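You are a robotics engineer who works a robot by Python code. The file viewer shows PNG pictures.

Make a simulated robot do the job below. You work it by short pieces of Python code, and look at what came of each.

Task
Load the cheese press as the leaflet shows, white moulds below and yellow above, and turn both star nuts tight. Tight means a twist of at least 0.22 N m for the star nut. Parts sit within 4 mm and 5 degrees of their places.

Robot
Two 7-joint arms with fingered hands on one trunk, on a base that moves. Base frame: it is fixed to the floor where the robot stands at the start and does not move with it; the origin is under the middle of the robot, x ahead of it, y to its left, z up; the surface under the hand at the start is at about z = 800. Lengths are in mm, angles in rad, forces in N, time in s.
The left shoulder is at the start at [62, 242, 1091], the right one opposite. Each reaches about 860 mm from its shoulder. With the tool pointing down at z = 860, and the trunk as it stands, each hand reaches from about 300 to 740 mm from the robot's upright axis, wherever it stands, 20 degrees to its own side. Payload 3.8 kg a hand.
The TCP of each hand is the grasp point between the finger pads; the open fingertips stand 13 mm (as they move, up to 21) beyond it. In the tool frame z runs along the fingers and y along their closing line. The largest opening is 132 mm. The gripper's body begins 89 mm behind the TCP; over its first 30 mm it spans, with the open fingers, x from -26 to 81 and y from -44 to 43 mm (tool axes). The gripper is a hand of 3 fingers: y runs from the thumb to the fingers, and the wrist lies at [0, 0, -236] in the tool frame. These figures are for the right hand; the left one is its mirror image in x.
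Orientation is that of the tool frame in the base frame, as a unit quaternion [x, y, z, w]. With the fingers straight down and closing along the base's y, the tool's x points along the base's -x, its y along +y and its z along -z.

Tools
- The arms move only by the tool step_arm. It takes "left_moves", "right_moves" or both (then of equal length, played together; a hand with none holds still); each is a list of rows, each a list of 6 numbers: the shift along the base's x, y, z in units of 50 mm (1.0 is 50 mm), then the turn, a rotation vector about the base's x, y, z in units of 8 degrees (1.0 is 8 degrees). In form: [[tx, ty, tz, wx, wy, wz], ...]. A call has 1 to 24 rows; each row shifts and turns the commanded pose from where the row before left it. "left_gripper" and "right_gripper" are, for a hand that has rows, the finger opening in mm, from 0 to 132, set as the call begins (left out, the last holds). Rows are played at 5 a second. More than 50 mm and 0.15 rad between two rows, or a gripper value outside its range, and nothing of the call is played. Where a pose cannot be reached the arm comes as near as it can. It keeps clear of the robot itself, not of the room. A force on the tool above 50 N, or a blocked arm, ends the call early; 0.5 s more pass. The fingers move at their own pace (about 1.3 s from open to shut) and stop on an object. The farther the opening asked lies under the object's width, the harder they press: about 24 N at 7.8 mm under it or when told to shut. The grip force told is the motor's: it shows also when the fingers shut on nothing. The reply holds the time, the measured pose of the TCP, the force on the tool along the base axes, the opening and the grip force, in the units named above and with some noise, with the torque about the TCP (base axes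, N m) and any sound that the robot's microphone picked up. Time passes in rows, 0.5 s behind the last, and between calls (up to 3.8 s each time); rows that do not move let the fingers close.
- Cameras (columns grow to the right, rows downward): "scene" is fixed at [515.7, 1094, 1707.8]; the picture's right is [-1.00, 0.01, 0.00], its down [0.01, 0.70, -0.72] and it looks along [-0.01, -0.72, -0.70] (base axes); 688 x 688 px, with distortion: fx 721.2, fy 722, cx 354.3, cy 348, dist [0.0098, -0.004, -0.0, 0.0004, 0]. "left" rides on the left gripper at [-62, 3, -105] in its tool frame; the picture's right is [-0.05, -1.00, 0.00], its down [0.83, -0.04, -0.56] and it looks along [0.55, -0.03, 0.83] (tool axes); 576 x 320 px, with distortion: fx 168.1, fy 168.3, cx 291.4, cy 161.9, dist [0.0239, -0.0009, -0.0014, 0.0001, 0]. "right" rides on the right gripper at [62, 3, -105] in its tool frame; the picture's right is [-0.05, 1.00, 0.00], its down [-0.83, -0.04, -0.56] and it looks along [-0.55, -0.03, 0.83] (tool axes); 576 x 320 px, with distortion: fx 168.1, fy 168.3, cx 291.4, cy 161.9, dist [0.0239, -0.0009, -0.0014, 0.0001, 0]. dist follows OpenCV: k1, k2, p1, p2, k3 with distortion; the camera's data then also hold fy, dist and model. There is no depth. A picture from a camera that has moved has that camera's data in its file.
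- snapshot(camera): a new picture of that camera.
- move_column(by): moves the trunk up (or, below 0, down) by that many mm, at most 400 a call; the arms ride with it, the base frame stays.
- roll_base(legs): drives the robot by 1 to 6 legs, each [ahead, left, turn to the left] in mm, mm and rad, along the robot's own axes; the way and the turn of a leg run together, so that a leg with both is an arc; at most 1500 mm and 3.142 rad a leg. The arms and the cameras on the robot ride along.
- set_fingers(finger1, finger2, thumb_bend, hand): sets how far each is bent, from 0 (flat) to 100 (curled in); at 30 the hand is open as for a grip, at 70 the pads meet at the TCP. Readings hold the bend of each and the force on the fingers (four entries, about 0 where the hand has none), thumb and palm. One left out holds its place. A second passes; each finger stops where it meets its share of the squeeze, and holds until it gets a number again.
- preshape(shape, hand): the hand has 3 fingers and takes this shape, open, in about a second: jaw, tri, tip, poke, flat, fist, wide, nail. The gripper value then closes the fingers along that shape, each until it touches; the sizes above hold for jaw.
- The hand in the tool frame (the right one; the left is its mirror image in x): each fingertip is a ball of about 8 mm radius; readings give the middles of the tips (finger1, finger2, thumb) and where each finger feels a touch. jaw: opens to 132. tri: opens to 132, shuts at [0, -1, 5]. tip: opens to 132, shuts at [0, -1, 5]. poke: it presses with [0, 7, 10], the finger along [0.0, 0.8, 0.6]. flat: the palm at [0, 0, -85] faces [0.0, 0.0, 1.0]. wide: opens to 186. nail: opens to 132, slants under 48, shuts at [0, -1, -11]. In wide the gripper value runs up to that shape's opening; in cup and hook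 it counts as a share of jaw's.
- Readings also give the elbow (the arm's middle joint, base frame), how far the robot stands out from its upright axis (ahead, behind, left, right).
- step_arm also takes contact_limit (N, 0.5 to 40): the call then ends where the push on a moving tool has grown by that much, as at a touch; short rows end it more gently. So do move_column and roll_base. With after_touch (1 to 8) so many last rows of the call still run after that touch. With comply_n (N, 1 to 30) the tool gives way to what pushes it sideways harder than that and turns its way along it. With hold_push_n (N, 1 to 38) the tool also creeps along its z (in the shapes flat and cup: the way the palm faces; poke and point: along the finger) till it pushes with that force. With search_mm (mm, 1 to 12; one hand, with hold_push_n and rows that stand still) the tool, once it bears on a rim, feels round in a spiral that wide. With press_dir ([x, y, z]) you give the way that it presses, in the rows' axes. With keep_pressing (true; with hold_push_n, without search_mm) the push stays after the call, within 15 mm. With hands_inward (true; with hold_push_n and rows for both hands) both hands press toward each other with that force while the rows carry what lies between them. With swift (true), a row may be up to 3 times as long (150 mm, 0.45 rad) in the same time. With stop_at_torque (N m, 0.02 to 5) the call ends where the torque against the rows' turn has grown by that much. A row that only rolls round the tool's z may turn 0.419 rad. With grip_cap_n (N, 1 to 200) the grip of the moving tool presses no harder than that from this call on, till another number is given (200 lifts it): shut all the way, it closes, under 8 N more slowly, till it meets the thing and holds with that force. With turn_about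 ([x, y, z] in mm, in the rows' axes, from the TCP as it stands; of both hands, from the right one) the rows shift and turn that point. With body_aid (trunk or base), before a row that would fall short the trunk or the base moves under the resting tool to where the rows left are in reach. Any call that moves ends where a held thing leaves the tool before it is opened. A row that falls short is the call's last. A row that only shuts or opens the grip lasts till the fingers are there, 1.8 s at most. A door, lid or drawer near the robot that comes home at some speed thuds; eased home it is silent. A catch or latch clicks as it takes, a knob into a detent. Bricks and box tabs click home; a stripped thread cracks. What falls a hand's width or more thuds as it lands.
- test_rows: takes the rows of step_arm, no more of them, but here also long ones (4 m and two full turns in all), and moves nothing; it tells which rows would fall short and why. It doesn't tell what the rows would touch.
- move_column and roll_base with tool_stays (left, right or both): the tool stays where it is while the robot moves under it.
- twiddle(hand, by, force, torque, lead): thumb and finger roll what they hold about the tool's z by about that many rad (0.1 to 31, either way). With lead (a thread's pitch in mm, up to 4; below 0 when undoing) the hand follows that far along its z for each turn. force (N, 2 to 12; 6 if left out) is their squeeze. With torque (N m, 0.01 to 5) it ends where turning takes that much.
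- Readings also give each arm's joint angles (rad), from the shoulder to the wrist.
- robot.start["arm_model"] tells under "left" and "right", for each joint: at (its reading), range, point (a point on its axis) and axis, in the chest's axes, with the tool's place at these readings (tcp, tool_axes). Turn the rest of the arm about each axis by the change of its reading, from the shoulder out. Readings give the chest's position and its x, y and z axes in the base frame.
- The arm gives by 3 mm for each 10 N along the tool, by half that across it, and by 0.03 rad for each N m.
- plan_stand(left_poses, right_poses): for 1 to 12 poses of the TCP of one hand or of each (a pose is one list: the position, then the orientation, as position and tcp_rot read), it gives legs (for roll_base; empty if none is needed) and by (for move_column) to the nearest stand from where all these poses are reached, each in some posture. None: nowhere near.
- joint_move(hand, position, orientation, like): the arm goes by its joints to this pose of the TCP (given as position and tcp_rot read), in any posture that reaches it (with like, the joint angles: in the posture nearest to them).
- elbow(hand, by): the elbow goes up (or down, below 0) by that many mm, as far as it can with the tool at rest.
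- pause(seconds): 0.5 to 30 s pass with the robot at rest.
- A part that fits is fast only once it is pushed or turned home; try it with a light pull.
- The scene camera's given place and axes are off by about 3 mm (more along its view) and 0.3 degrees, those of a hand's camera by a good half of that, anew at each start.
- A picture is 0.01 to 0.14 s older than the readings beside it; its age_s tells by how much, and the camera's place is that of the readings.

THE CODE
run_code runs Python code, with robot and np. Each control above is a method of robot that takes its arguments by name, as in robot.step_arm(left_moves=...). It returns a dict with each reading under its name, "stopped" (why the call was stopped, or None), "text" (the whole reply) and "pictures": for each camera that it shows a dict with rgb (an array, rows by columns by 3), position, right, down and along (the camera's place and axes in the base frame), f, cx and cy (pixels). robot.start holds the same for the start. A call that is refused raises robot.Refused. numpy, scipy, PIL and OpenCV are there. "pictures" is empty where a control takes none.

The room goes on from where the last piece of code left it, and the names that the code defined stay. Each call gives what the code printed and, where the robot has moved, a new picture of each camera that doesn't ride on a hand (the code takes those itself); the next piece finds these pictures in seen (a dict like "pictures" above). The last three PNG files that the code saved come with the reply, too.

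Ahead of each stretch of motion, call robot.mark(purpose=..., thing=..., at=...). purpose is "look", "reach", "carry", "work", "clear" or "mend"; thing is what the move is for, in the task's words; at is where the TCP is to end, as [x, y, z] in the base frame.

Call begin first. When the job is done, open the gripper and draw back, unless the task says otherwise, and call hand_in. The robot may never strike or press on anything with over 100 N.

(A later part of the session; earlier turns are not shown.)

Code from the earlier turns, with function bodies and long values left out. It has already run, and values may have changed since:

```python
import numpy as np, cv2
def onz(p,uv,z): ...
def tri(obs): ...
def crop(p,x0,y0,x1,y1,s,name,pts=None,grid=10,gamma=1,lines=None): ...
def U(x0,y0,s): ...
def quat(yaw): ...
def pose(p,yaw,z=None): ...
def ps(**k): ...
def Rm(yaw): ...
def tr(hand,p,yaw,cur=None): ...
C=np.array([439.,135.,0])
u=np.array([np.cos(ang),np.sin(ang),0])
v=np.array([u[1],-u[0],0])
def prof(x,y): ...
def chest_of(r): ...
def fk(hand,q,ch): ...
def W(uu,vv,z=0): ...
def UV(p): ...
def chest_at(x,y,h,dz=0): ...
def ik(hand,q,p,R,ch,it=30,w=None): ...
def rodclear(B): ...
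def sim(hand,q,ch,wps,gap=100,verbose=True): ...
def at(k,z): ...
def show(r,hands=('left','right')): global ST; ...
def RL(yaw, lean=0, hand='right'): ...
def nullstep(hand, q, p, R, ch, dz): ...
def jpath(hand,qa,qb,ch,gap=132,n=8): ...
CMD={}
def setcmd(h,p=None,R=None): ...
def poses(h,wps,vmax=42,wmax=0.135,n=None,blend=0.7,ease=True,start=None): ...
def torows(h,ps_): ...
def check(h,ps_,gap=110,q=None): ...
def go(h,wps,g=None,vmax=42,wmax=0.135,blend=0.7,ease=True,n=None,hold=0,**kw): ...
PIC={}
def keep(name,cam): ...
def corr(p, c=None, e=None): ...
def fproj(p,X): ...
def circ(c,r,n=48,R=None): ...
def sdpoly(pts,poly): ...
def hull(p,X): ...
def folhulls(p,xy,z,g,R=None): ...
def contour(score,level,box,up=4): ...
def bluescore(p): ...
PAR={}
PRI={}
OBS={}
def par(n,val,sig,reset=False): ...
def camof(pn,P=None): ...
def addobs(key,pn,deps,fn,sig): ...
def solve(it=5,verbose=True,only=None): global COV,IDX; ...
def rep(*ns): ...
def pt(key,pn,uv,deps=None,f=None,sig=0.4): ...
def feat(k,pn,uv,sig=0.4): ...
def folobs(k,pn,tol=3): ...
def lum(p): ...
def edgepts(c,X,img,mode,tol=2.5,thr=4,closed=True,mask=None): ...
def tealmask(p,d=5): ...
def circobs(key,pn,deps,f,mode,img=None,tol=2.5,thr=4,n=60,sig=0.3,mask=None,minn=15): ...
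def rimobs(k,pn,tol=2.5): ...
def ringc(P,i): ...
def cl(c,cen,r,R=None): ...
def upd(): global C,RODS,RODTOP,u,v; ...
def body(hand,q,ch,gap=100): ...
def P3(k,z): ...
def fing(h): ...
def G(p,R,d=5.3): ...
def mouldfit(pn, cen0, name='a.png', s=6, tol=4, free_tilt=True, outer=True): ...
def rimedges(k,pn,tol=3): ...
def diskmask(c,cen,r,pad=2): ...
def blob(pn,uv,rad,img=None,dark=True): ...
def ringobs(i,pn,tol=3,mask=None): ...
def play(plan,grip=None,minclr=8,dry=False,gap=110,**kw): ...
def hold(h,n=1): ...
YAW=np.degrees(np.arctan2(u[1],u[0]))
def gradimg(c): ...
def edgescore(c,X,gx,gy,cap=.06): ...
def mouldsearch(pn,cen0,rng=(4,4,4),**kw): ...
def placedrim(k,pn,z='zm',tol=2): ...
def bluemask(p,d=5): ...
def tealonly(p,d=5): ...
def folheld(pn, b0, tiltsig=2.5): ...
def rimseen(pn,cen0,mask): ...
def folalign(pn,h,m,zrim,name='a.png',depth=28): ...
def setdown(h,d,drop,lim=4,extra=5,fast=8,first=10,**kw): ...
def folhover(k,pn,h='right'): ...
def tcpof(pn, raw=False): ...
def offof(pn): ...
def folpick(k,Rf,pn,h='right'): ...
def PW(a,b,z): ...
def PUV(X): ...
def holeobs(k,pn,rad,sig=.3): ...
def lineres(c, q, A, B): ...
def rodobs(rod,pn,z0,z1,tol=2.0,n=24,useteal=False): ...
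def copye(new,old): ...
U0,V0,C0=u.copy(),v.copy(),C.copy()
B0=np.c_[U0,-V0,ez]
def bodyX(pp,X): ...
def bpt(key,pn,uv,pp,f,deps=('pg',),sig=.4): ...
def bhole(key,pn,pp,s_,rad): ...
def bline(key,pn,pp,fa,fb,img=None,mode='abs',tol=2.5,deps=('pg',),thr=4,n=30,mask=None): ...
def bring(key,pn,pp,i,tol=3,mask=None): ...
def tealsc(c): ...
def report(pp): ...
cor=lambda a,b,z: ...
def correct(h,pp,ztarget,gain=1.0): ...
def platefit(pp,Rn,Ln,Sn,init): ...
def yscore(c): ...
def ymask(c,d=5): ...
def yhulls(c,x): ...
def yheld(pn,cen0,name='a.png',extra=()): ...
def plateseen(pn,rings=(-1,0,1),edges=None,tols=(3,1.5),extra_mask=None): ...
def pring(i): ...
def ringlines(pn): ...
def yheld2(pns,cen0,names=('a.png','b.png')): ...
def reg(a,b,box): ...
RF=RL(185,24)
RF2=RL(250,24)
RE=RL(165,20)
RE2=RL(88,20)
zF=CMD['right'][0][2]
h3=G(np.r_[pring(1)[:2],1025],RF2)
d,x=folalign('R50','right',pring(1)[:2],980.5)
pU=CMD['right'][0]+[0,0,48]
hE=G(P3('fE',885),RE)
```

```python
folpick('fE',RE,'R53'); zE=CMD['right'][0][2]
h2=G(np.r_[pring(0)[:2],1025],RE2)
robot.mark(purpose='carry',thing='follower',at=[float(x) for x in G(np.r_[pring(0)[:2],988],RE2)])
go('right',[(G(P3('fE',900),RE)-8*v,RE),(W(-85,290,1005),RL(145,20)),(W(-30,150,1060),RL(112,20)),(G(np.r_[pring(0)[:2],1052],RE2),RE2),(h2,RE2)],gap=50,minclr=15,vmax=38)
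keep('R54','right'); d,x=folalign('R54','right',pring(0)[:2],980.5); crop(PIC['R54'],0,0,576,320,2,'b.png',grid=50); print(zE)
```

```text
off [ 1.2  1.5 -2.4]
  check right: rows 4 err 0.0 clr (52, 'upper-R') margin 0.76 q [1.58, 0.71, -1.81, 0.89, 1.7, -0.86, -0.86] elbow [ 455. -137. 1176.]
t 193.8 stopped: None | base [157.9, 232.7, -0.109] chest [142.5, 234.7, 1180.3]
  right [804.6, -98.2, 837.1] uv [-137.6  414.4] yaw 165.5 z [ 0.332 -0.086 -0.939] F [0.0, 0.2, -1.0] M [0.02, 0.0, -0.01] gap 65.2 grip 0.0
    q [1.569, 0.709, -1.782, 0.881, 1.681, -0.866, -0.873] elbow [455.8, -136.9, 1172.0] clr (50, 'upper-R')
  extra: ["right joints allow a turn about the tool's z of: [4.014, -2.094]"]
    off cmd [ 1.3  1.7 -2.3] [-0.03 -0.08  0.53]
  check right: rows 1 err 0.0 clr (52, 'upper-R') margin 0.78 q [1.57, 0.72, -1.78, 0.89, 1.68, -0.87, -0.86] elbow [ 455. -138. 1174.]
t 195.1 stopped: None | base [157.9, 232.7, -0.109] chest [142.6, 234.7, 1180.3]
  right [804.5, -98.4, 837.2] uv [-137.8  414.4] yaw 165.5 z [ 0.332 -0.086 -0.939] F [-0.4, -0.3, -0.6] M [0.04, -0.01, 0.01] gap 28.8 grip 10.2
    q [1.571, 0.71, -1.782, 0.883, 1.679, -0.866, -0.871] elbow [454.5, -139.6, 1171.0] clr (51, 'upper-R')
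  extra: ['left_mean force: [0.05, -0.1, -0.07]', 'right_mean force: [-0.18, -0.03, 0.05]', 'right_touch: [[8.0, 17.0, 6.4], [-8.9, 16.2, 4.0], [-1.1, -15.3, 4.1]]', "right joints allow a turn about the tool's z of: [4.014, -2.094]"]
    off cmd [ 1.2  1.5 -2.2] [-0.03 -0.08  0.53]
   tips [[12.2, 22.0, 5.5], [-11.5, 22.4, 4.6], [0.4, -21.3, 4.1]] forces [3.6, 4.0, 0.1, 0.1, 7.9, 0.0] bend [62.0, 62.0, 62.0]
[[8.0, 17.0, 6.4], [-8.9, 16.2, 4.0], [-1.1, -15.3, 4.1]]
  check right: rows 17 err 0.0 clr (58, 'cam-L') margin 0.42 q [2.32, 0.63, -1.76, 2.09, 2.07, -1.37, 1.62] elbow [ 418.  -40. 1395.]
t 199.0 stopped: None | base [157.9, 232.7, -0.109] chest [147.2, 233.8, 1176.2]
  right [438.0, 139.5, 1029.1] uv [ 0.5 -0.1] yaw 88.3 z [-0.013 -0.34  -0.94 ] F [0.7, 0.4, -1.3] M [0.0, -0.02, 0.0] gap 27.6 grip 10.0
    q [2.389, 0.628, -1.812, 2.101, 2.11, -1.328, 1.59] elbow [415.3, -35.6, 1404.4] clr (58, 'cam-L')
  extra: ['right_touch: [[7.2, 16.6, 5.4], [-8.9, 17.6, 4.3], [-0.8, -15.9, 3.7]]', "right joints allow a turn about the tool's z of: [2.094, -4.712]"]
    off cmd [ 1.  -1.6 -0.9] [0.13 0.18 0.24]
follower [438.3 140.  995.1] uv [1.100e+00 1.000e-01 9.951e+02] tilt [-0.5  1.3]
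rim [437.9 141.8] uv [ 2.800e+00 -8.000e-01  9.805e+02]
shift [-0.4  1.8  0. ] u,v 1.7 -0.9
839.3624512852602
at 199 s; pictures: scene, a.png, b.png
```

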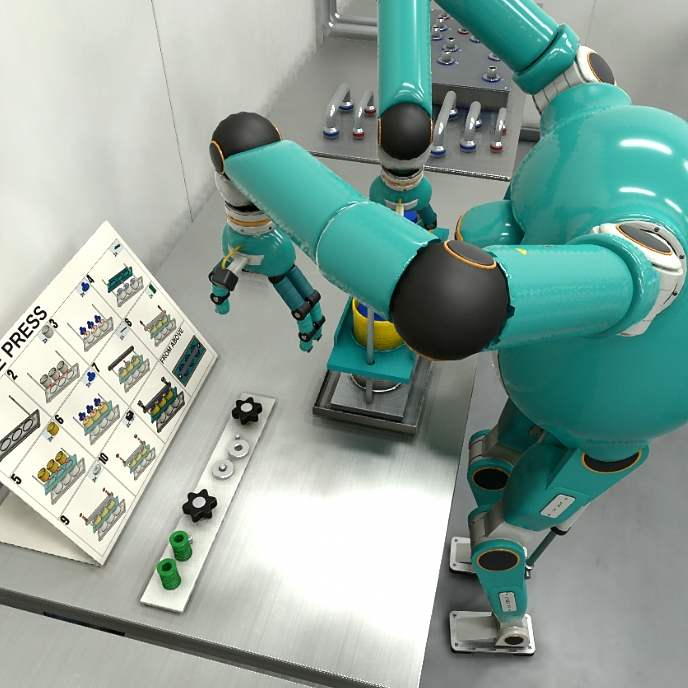

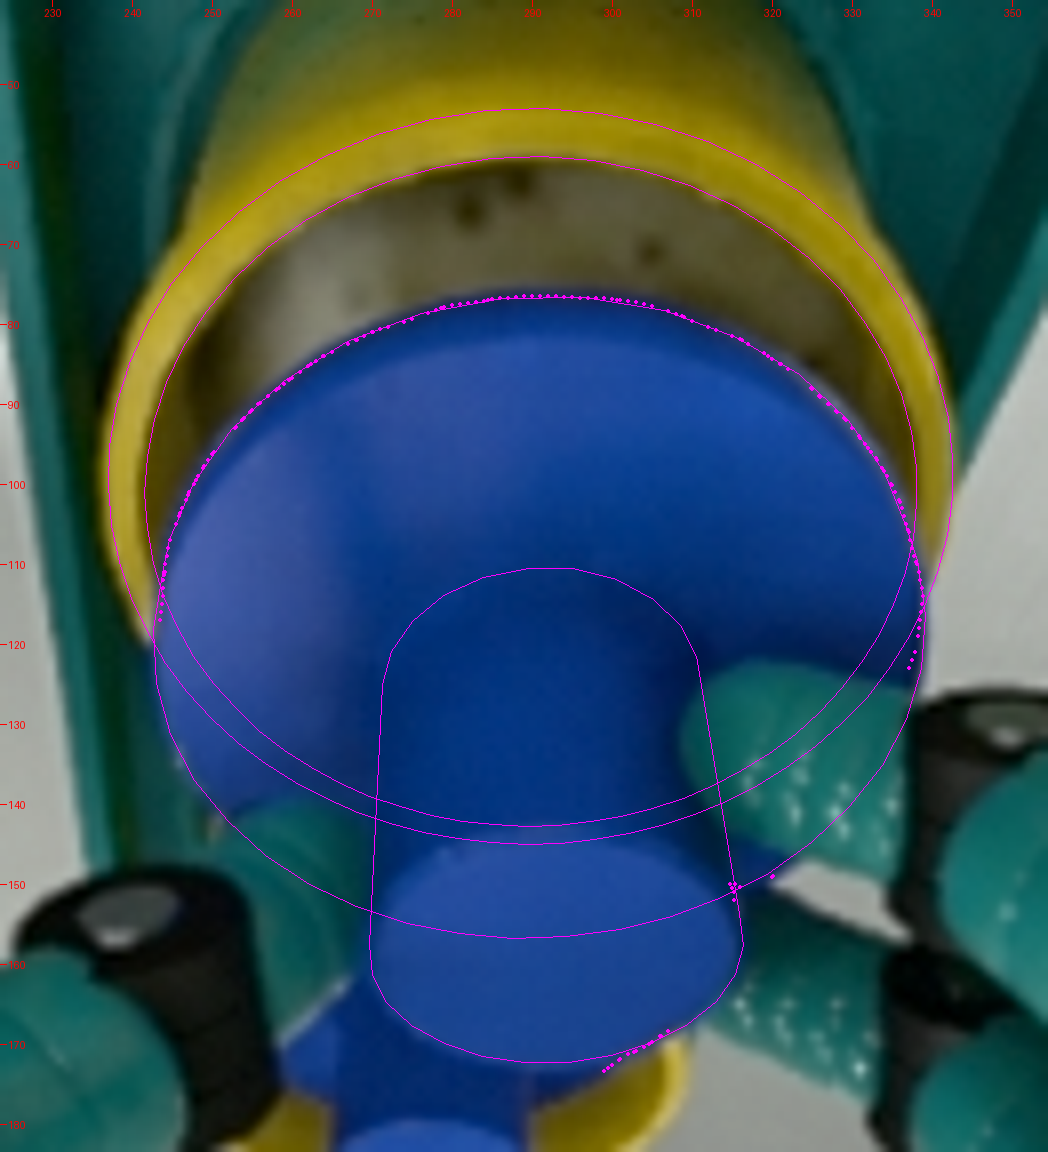

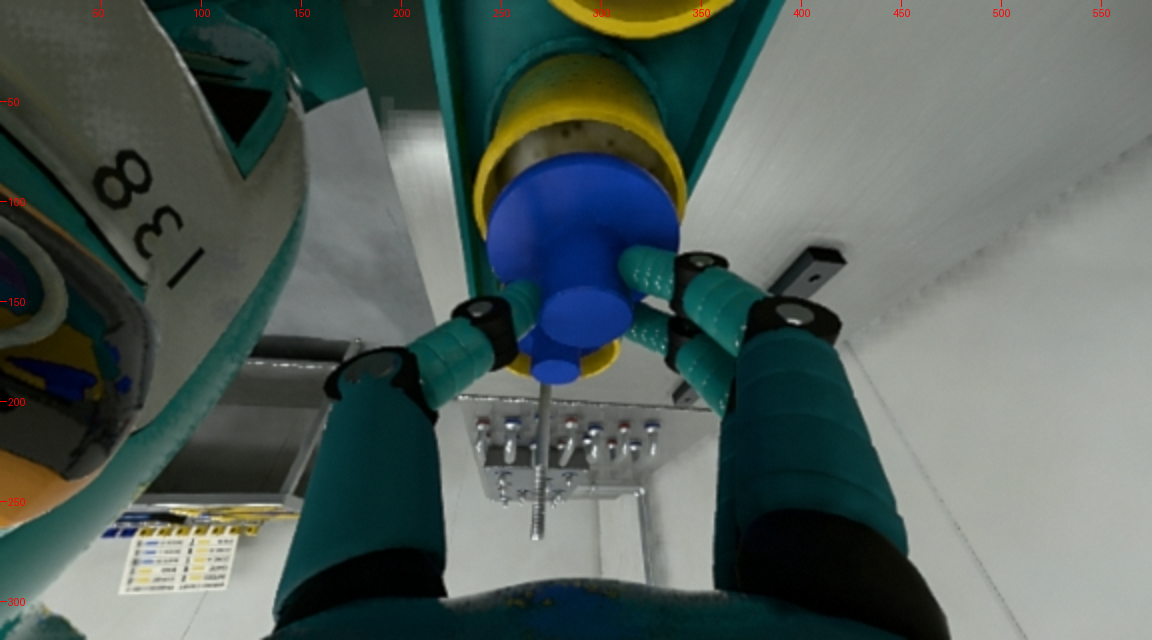

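```python
r=setdown('right',0.8*u-0.9*v,37,lim=3,first=7,gap=50)
keep('R55','right'); crop(PIC['R55'],0,0,576,320,2,'b.png',grid=50); print(CMD['right'][0])
```

```text
check right: rows 7 err 0.0 clr (53, 'cam-L') margin 0.40 q [2.34, 0.56, -1.86, 2.11, 2.03, -1.25, 1.66] elbow [ 429.  -20. 1384.]
t 201.3 stopped: stopped in row 7 (right hand): the force on the tool changed by as much as was asked; the commanded pose now lies on the row's line, as far along as the tool got | base [157.9, 232.8, -0.109] chest [147.3, 233.9, 1176.2]
  right [438.4, 143.2, 993.2] uv [ 4.2 -0.7] yaw 88.3 z [-0.013 -0.34  -0.94 ] F [1.1, 0.1, -0.3] M [0.0, -0.04, 0.0] gap 27.6 grip 10.4
    q [2.334, 0.571, -1.847, 2.107, 2.037, -1.271, 1.646] elbow [429.7, -20.8, 1384.7] clr (53, 'cam-L')
  extra: ['right_touch: [[7.5, 16.7, 5.8], [-8.6, 16.9, 3.8], [-0.3, -15.3, 4.1]]', "right joints allow a turn about the tool's z of: [2.094, -4.712]", "stopped in row 7 (right hand): the force on the tool changed by as much as was asked; the commanded pose now lies on the row's line, as far along as the tool got"]
    off cmd [2.  1.1 0. ] [0.13 0.18 0.24]
[436.37384166 142.14898611 993.2       ]
at 201 s; pictures: scene, b.png
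```

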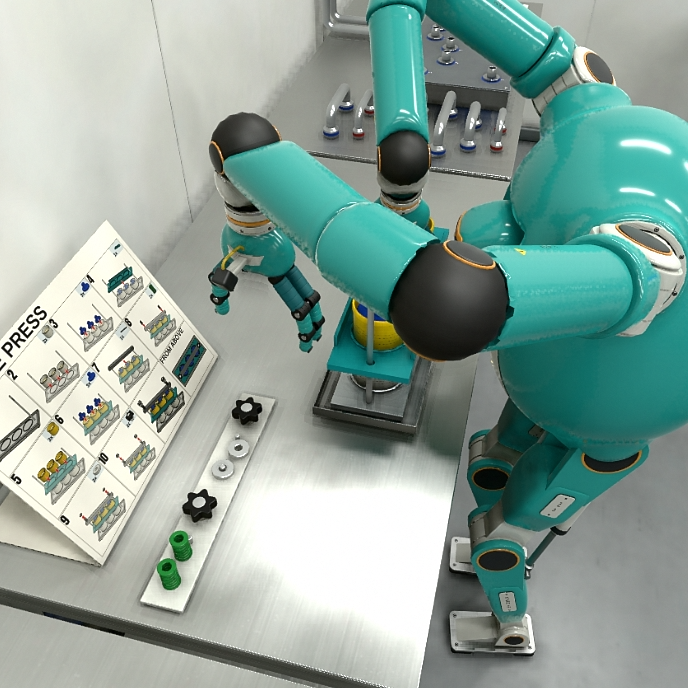

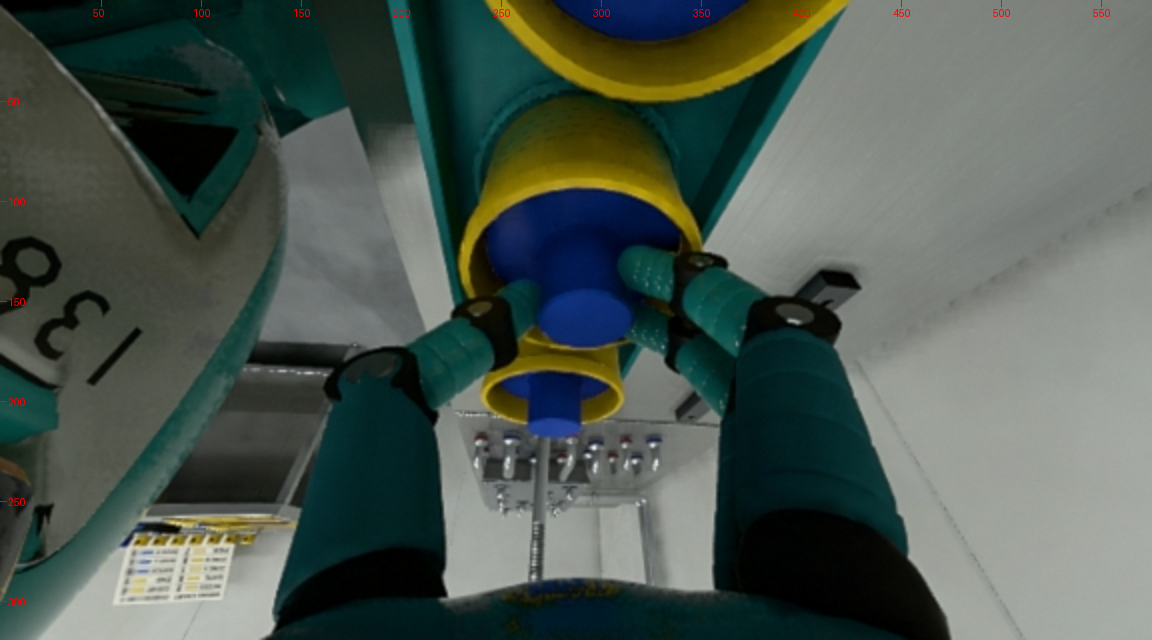

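```python
pU=CMD['right'][0]+[0,0,48]
robot.mark(purpose='clear',thing='follower in middle yellow mould',at=[float(x) for x in pU])
play({'right':hold('right',2)+poses('right',[(pU,RE2)],vmax=25)},{'right':52},gap=52)
keep('R56','right'); keep('L56','left')
bc=np.r_[(PAR['bL']+PAR['bR'])/2,0]; byaw=np.degrees(np.arctan2(*(PAR['bL']-PAR['bR'])[::-1])); print(bc,byaw,YAW)
RB=Rm(byaw)
robot.mark(purpose='reach',thing='beam',at=[float(bc[0]),float(bc[1]),818.])
go('right',[(W(-90,150,1040),RL(82,12)),(W(-290,295,930),RL(byaw,2)),(np.r_[bc[:2],872],RB)],g=66,gap=70,minclr=20)
keep('R57','right')
crop(PIC['R56'],0,0,576,320,2,'a.png',grid=50); crop(PIC['L56'],176,120,376,320,5,'b.png',grid=50); crop(PIC['R57'],0,0,576,320,2,'c.png',grid=50)
```

```text
check right: rows 6 err 0.0 clr (53, 'cam-L') margin 0.40 q [2.41, 0.64, -1.78, 2.09, 2.14, -1.36, 1.59] elbow [ 410.  -37. 1408.]
t 204.0 stopped: None | base [157.9, 232.7, -0.109] chest [147.2, 234.0, 1176.2]
  right [436.4, 144.2, 1042.4] uv [ 4.7 -2.8] yaw 88.3 z [-0.013 -0.34  -0.94 ] F [0.6, 0.3, 0.0] M [0.01, -0.02, 0.02] gap 51.9 grip 0.0
    q [2.393, 0.639, -1.778, 2.089, 2.129, -1.367, 1.585] elbow [410.3, -38.3, 1408.3] clr (60, 'cam-L')
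  extra: ["right joints allow a turn about the tool's z of: [1.92, -4.712]"]
    off cmd [0.  2.1 1.2] [0.13 0.18 0.24]
[ 659.55225301 -259.62875853    0.        ] 75.5399514101807 75.40453049292938
  check right: rows 14 err 0.0 clr (72, 'cam-L') margin 0.42 q [1.65, 1.14, -1.93, 1.08, 2.05, -1.12, 0.28] elbow [ 385. -241. 1226.]
t 207.2 stopped: None | base [157.9, 232.7, -0.109] chest [148.5, 233.1, 1176.3]
  right [660.8, -261.1, 871.9] uv [-331.3  316.1] yaw 75.9 z [-0.003  0.    -1.   ] F [-0.2, 0.2, 0.8] M [-0.02, 0.03, 0.0] gap 65.1 grip 0.0
    q [1.656, 1.145, -1.936, 1.073, 2.054, -1.124, 0.264] elbow [383.5, -239.9, 1224.4] clr (126, 'upper-R')
  extra: ["right joints allow a turn about the tool's z of: [2.967, -3.316]"]
    off cmd [ 1.2 -1.5 -0.1] [0.02 0.16 0.33]
at 207 s; pictures: scene, a.png, b.png, c.png
```

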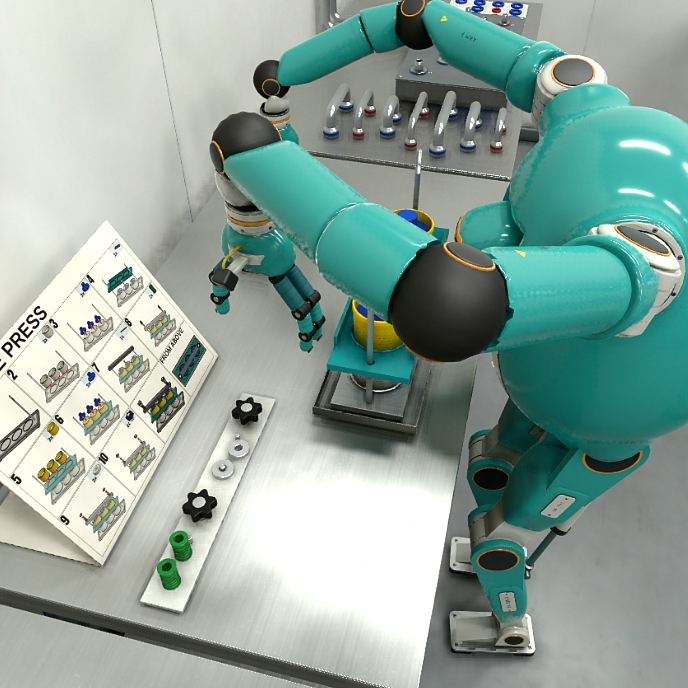

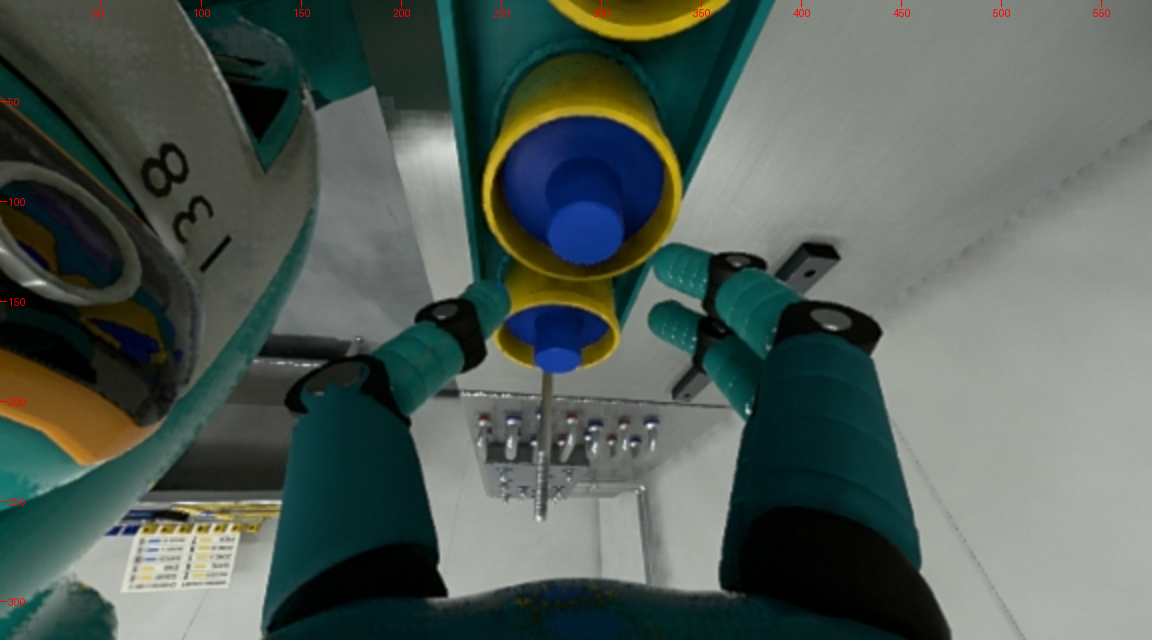

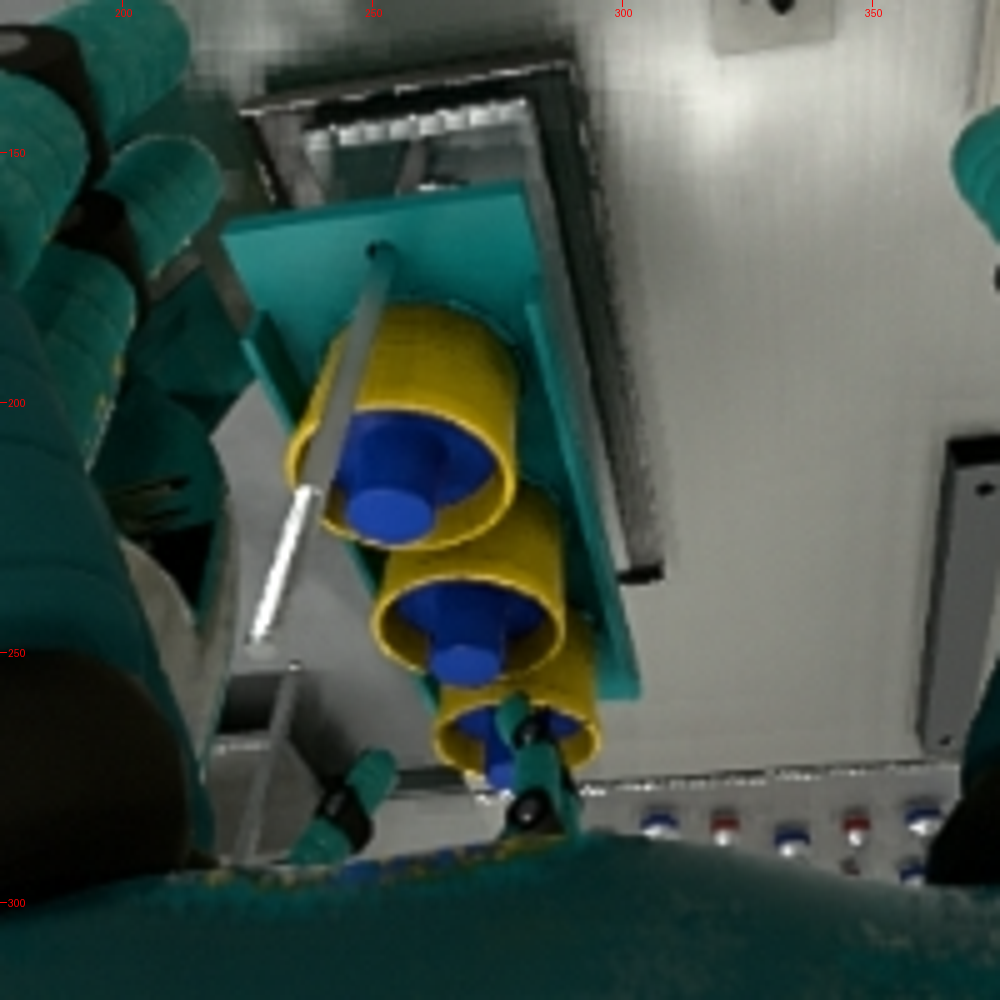

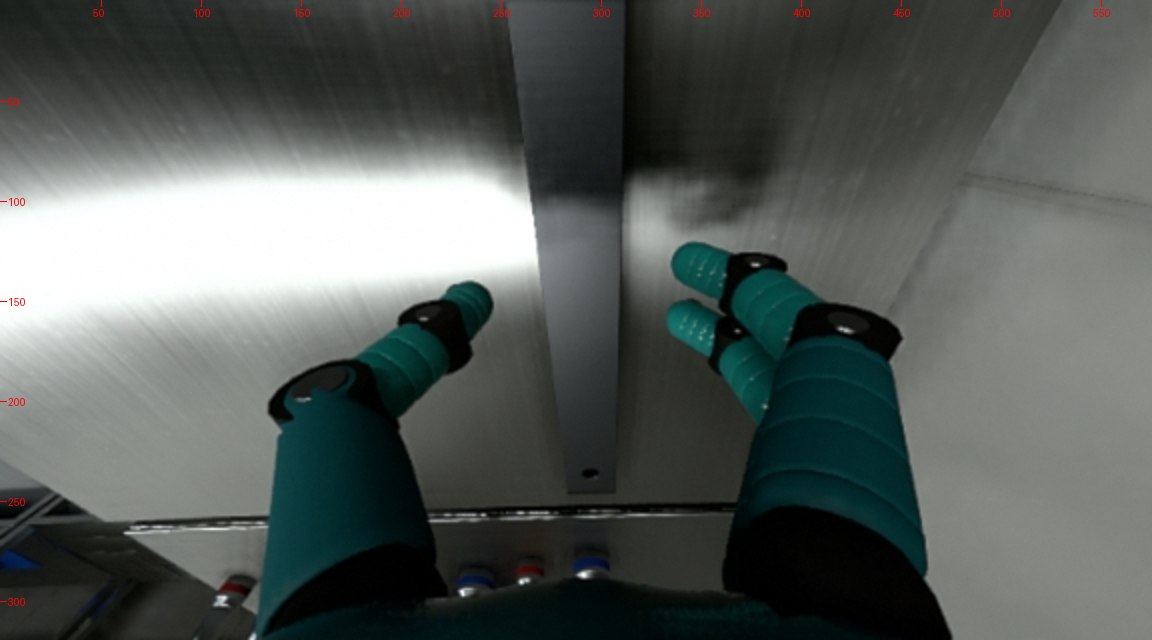

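```python
print(C0,U0,V0,B0,PAR['pg'],PAR['pp'],PAR['pp2'],PAR['ps'],PAR['zbm'],PAR['zt'])
print([k for k in OBS if k[0] in('bL','bR')])
holeobs('bR','R57',6); holeobs('bL','R47',8); holeobs('bL','R46',8); solve(3,verbose=False); upd(); rep('bL','bR','zbm','e_R57')
b0=(PAR['bL']+PAR['bR'])/2; dd=np.r_[b0,0]-np.r_[C0[:2],0]
par('bp0',[dd@U0,dd@V0,PAR['zbm'][0],0,0,0],[3,3,1,1,1,10],reset=True); par('bg',[200,18,22],[6,2,2],reset=True)
def boxlines(c,pp):
    L,Wd,T=PAR['bg']; out=[]
    for z in(0,-T):
        X=np.array([[L,Wd,z],[L,-Wd,z],[-L,-Wd,z],[-L,Wd,z],[L,Wd,z]])
        for a,b in zip(X[:-1],X[1:]):
            Y=bodyX(PAR[pp],np.linspace(a,b,40)); Y=Y[((Y-c['position'])@c['R'][2])>25]
            if len(Y)>1: out.append(fproj(c,Y))
    for s_ in(1,-1):
        Y=bodyX(PAR[pp],circ([180*s_,0,0],6.2,30))
        if (((Y-c['position'])@c['R'][2])>25).all(): out.append(fproj(c,np.r_[Y,Y[:1]]))
    return out
c=camof('R57'); crop(c,220,0,360,260,4,'a.png',lines=boxlines(c,'bp0'),gamma=.7)
c=camof('R47'); crop(c,400,40,520,170,8,'b.png',lines=boxlines(c,'bp0'),gamma=.7)
c=camof('L46'); crop(c,350,195,390,280,10,'c.png',lines=boxlines(c,'bp0'),gamma=.7)
```

```text
[438.09220391 138.9271938    0.        ] [0.25057296 0.96809772 0.        ] [ 0.96809772 -0.25057296  0.        ] [[ 0.25057296 -0.96809772  0.        ]
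 [ 0.96809772  0.25057296  0.        ]
 [ 0.         -0.          1.        ]] [199.69659854  63.74767392  21.83469813  10.86066864   5.80209352
  47.37243648] [ 5.40255548e-01 -1.85015138e+00  1.10705564e+03 -1.22354383e+01
  1.24629462e+01 -2.47325358e+00] [-5.49141419e-01 -8.40945736e-02  1.10249065e+03  7.84580829e-01
  7.85154397e+00 -3.29217536e-01] [ 1.18415391e-01 -1.17846170e+00  9.17975843e+02 -1.91613631e+00
 -1.72236294e+00  1.41382526e+00] [823.90935402] [804.89511826]
[('bL', 'S0'), ('bL', 'R0'), ('bR', 'S0'), ('bR', 'R2'), ('bL', 'R2'), ('bL', 'R24'), ('bR', 'R24'), ('bL', 'R39'), ('bR', 'R39'), ('bL', 'L41')]
bR R57 [-0.26 -0.44]
bL R47 [-0.2  -0.44]
bL R46 [ 0.87 -0.  ]
bL [704.5 -85.3] +- [0.4 0.4]
bR [ 614.6 -433.5] +- [0.5 0.9]
zbm [824.] +- [0.8]
e_R57 [ 0.1  0.3 -0.1 -0.4  0.2 -0.1] +- [0.6 0.5 0.7 1.4 1.4 1.5]
at 207 s; pictures: a.png, b.png, c.png
```

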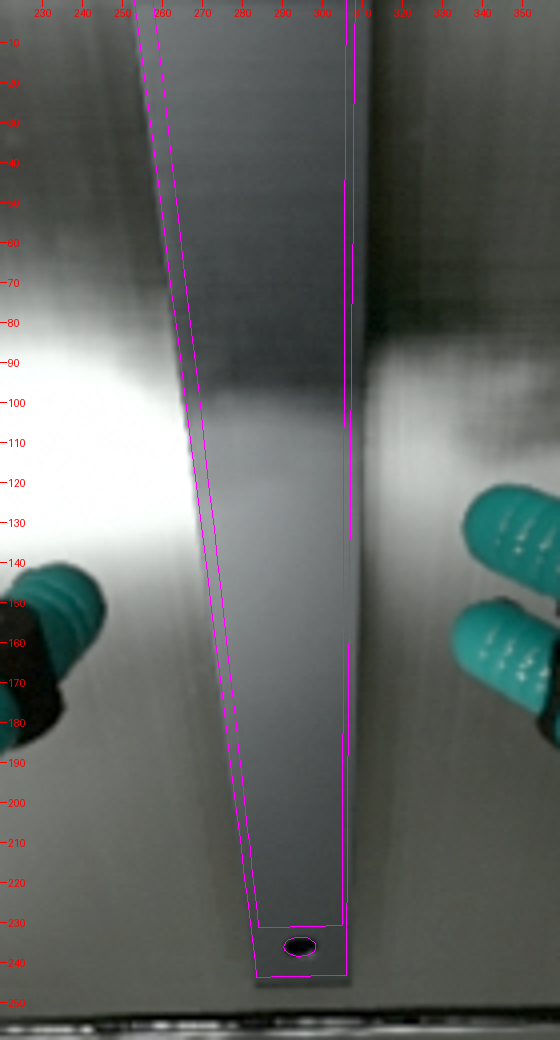

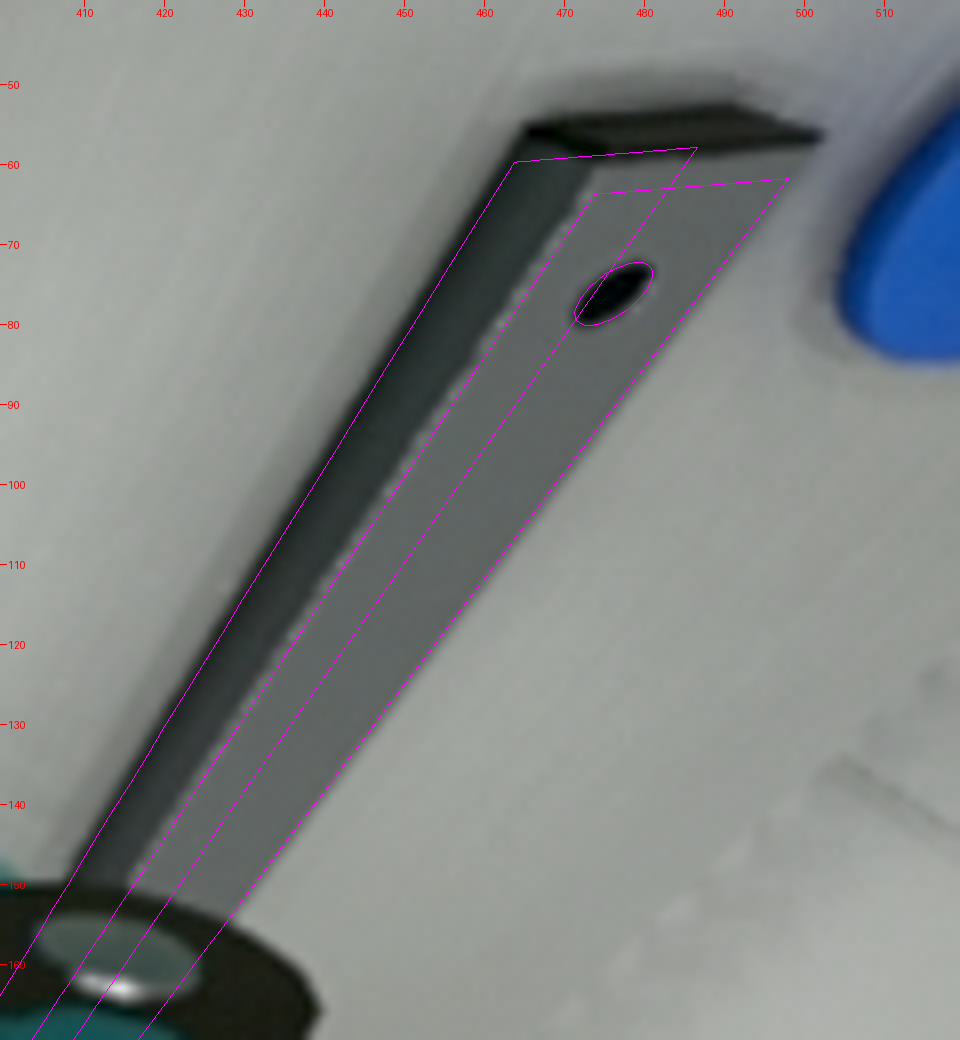

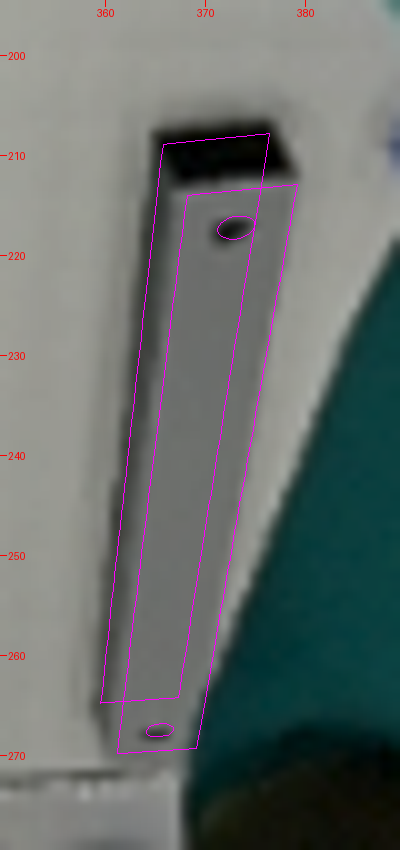

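```python
PAR['bg'][:]=[206,19,22.5]; PRI['bg']=(PAR['bg'].copy(),np.array([4,2,1.5]))
def beamobs(pp,pn,segs,tol=2.0,thr=3,mask=None):
    out=[]
    for nm,fa,fb in segs:
        out.append(bline('bm_'+nm,pn,pp,fa,fb,tol=tol,deps=('bg',),thr=thr,mask=mask))
    return np.vstack(out)
def side(s,x0,x1,z=0): return ('s%d_%d'%(s,z),lambda P:[x0,s*P['bg'][1],-z*P['bg'][2]],lambda P:[x1,s*P['bg'][1],-z*P['bg'][2]])
def end(s,z=0,f=.8): return ('e%d_%d'%(s,z),lambda P:[s*P['bg'][0],f*P['bg'][1],-z*P['bg'][2]],lambda P:[s*P['bg'][0],-f*P['bg'][1],-z*P['bg'][2]])
for tol in(3,1.5):
    q1=beamobs('bp0','R57',[side(1,-195,75),side(-1,-195,75),end(-1)],tol)
    q2=beamobs('bp0','R47',[side(1,40,200),side(-1,60,200),side(-1,60,200,1),end(1)],tol)
    bhole('bhR','R57','bp0',-1,6); bhole('bhL','R47','bp0',1,8)
    solve(3,verbose=False); upd()
rep('bp0','bg')
c=camof('R57'); crop(c,220,0,360,260,4,'a.png',lines=boxlines(c,'bp0'),gamma=.7,pts=q1)
c=camof('R47'); crop(c,400,40,520,170,8,'b.png',lines=boxlines(c,'bp0'),gamma=.7,pts=q2)
print(bodyX(PAR['bp0'],[[0,0,0],[180,0,0],[-180,0,0]]), offof('R57'))
```

```text
bhR R57 [294.52 236.07]
bhL R47 [475.95  76.34]
bhR R57 [294.52 236.07]
bhL R47 [475.95  76.34]
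bp0 [-3.313e+02  3.145e+02  8.238e+02 -2.000e-01  7.000e-01 -1.800e+00] +- [0.6 0.5 0.7 1.  0.9 1.8]
bg [206.1  19.7  23.6] +- [0.3 0.1 0.4]
[[ 659.59121958 -260.57514628  823.75709022]
 [ 705.01304272  -86.40039785  823.63465217]
 [ 614.16939644 -434.74989472  823.87952826]] [ 1.0864471  -1.57360772 -1.66806374]
at 207 s; pictures: a.png, b.png
```

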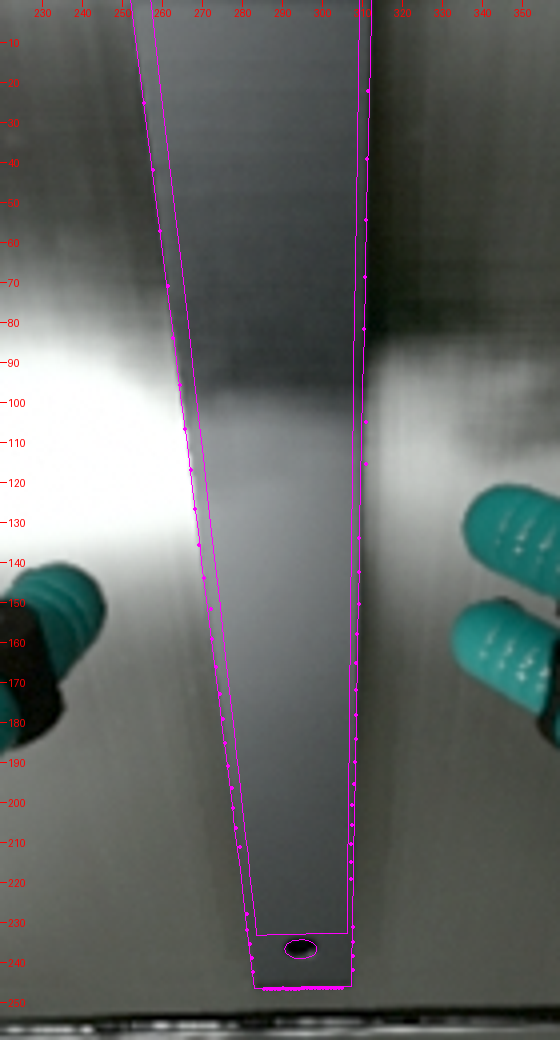

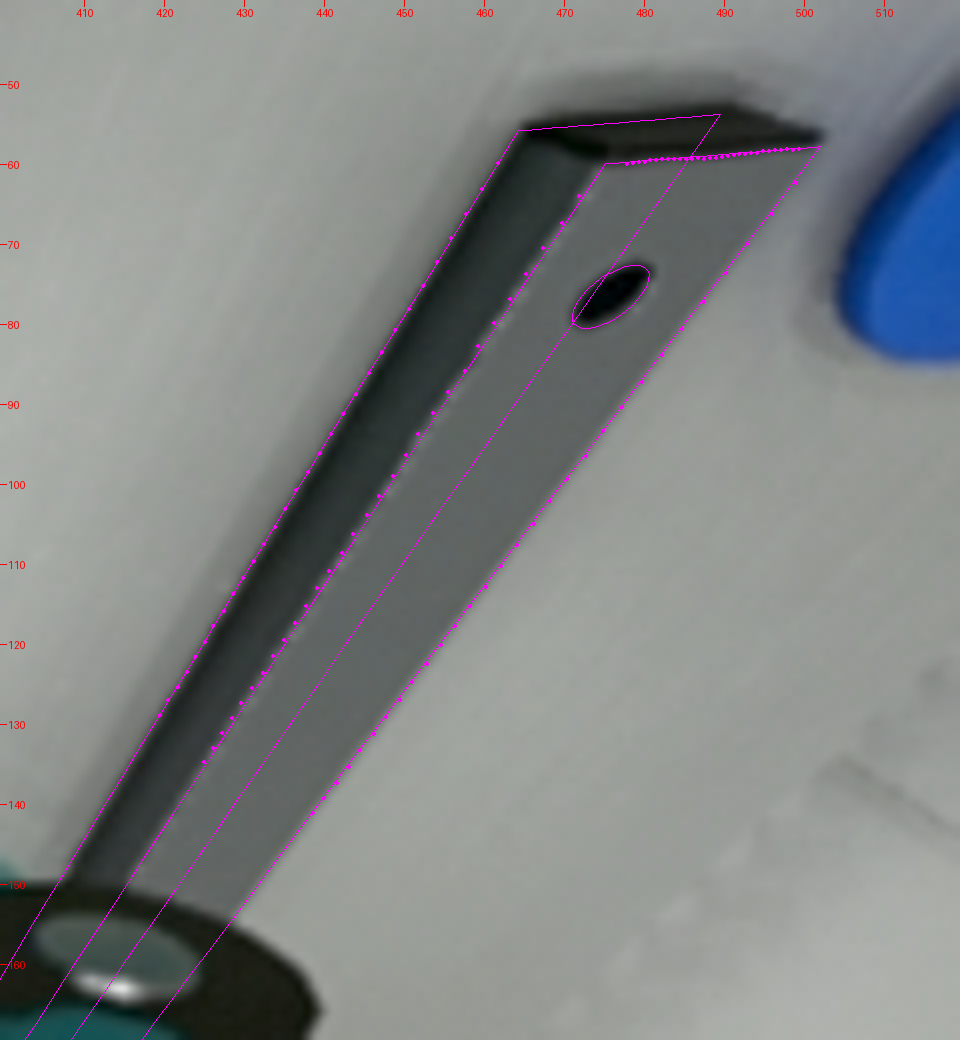

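```python
o=offof('R57'); RB=Rm(75.2)
pB=np.r_[659.6,-260.2,818.5]-0.8*o
go('right',[(pB,RB)],vmax=20,gap=70)
r=go('right',[(CMD['right'][0],None)],g=24,n=1,grip_cap_n=16,gap=50); fing('right'); print(r.get('right_touch'))
assert 33<r['right_finger_gap']<44 and r['right_grasp_force']>5
keep('R58','right')
robot.mark(purpose='carry',thing='beam',at=[float(C[0]),float(C[1]),1016.])
r=go('right',[(pB+[0,0,45],None)],vmax=18,gap=50,hold=2); fing('right'); print(r.get('right_touch'))
keep('R59','right'); keep('L59','left')
crop(PIC['R58'],200,100,400,300,4,'a.png',gamma=.7); crop(PIC['R59'],200,100,400,300,4,'b.png',gamma=.7)
```

```text
check right: rows 4 err 0.0 clr (112, 'upper-R') margin 0.63 q [1.56, 1.09, -1.94, 1.03, 2.06, -1.04, 0.27] elbow [ 395. -236. 1196.]
t 208.2 stopped: None | base [157.9, 232.7, -0.109] chest [148.4, 233.0, 1176.2]
  right [658.9, -257.5, 819.5] uv [-328.4  313.3] yaw 75.5 z [-0.004 -0.001 -1.   ] F [0.3, -0.1, -0.6] M [0.03, 0.0, -0.02] gap 65.1 grip 0.0
    q [1.552, 1.084, -1.911, 1.021, 2.042, -1.051, 0.269] elbow [394.6, -235.5, 1191.5] clr (111, 'upper-R')
  extra: ["right joints allow a turn about the tool's z of: [2.967, -3.316]"]
    off cmd [ 0.2  1.4 -0.3] [-0.05  0.25  0.26]
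  check right: rows 1 err 0.0 clr (112, 'upper-R') margin 0.65 q [1.55, 1.09, -1.91, 1.03, 2.04, -1.04, 0.27] elbow [ 394. -237. 1194.]
t 209.4 stopped: None | base [157.9, 232.7, -0.109] chest [148.3, 232.9, 1176.2]
  right [658.7, -257.3, 818.4] uv [-328.2  313.1] yaw 75.5 z [-0.002 -0.001 -1.   ] F [0.1, 0.5, -0.1] M [-0.02, -0.03, -0.04] gap 36.7 grip 16.6
    q [1.55, 1.082, -1.911, 1.018, 2.042, -1.049, 0.267] elbow [394.6, -235.5, 1191.5] clr (111, 'upper-R')
  extra: ['left_mean force: [0.04, 0.11, 0.1]', 'right_mean force: [0.65, -0.1, -0.21]', 'right_touch: [[12.2, 21.4, 5.1], [-12.1, 20.3, 4.9], [0.0, -18.1, 3.3]]', "right joints allow a turn about the tool's z of: [2.967, -3.316]"]
    off cmd [-0.   1.6 -1.4] [-0.07  0.09  0.26]
   tips [[12.9, 25.8, 4.1], [-12.3, 26.8, 5.0], [-0.5, -24.6, 3.0]] forces [7.0, 6.8, 0.0, 0.0, 13.7, 0.0] bend [59.0, 59.0, 59.0]
[[12.2, 21.4, 5.1], [-12.1, 20.3, 4.9], [0.0, -18.1, 3.3]]
  check right: rows 6 err 0.0 clr (115, 'upper-R') margin 0.65 q [1.64, 1.15, -1.92, 1.1, 2.03, -1.11, 0.3] elbow [ 385. -243. 1221.]
t 210.9 stopped: None | base [157.9, 232.7, -0.109] chest [146.9, 233.9, 1176.7]
  right [659.2, -258.1, 865.1] uv [-328.9  313.7] yaw 75.3 z [-0.004 -0.001 -1.   ] F [0.2, 0.2, -5.8] M [0.01, -0.01, -0.02] gap 34.7 grip 16.1
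    q [1.635, 1.134, -1.925, 1.077, 2.042, -1.112, 0.286] elbow [385.7, -237.8, 1222.1] clr (125, 'upper-R')
  extra: ['left_mean force: [0.04, 0.0, -0.11]', 'right_mean force: [0.1, 0.32, -5.94]', 'right_touch: [[12.3, 20.9, 4.7], [-11.3, 20.9, 5.9], [0.0, -18.9, 4.2]]', "right joints allow a turn about the tool's z of: [2.967, -3.316]"]
    off cmd [0.5 0.8 0.3] [-0.05  0.25  0.1 ]
   tips [[12.9, 25.8, 4.1], [-11.8, 26.0, 6.0], [0.2, -25.2, 3.4]] forces [7.0, 6.9, 0.1, 0.0, 13.7, 0.0] bend [59.0, 59.0, 60.0]
[[12.3, 20.9, 4.7], [-11.3, 20.9, 5.9], [0.0, -18.9, 4.2]]
at 211 s; pictures: scene, a.png, b.png
```

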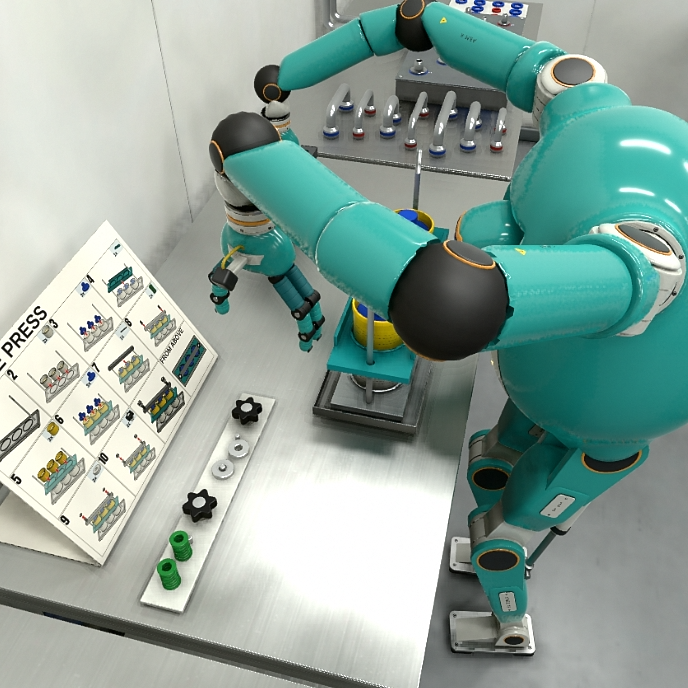

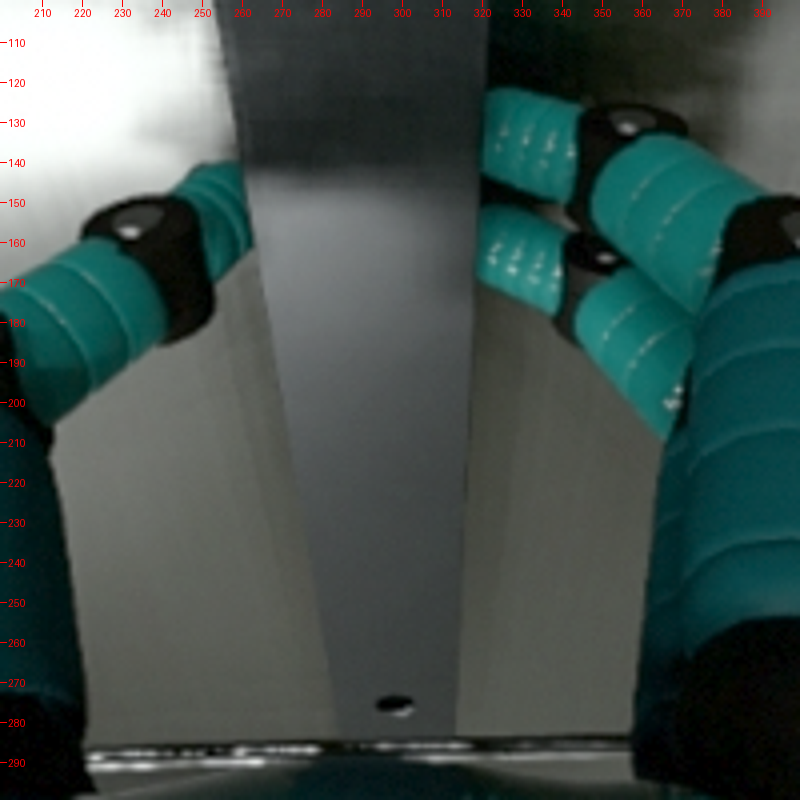

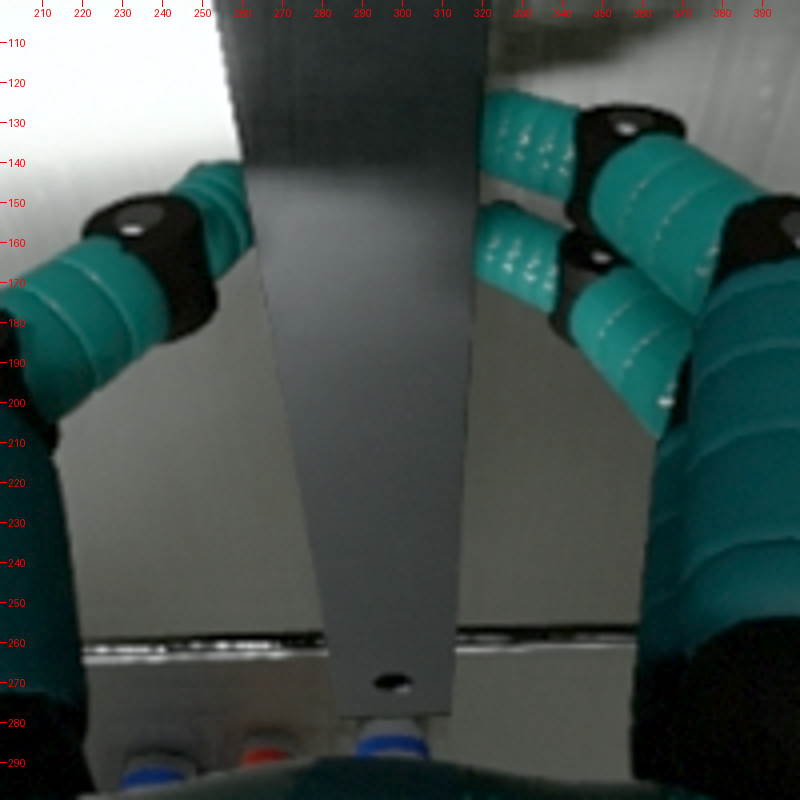

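```python
keep('R60','right')
for pn in('R58','R59','R60'):
    print(pn,PIC[pn].get('age_s'),blob(pn,(298,275) if pn=='R58' else (297.7,270),7).round(2))
crop(PIC['L59'],176,120,426,320,4,'b.png',grid=50)
```

```text
R58 0.09 [297.77 275.27]
R59 0.118 [297.41 269.84]
R60 0.118 [297.46 269.84]
at 211 s; pictures: b.png
```

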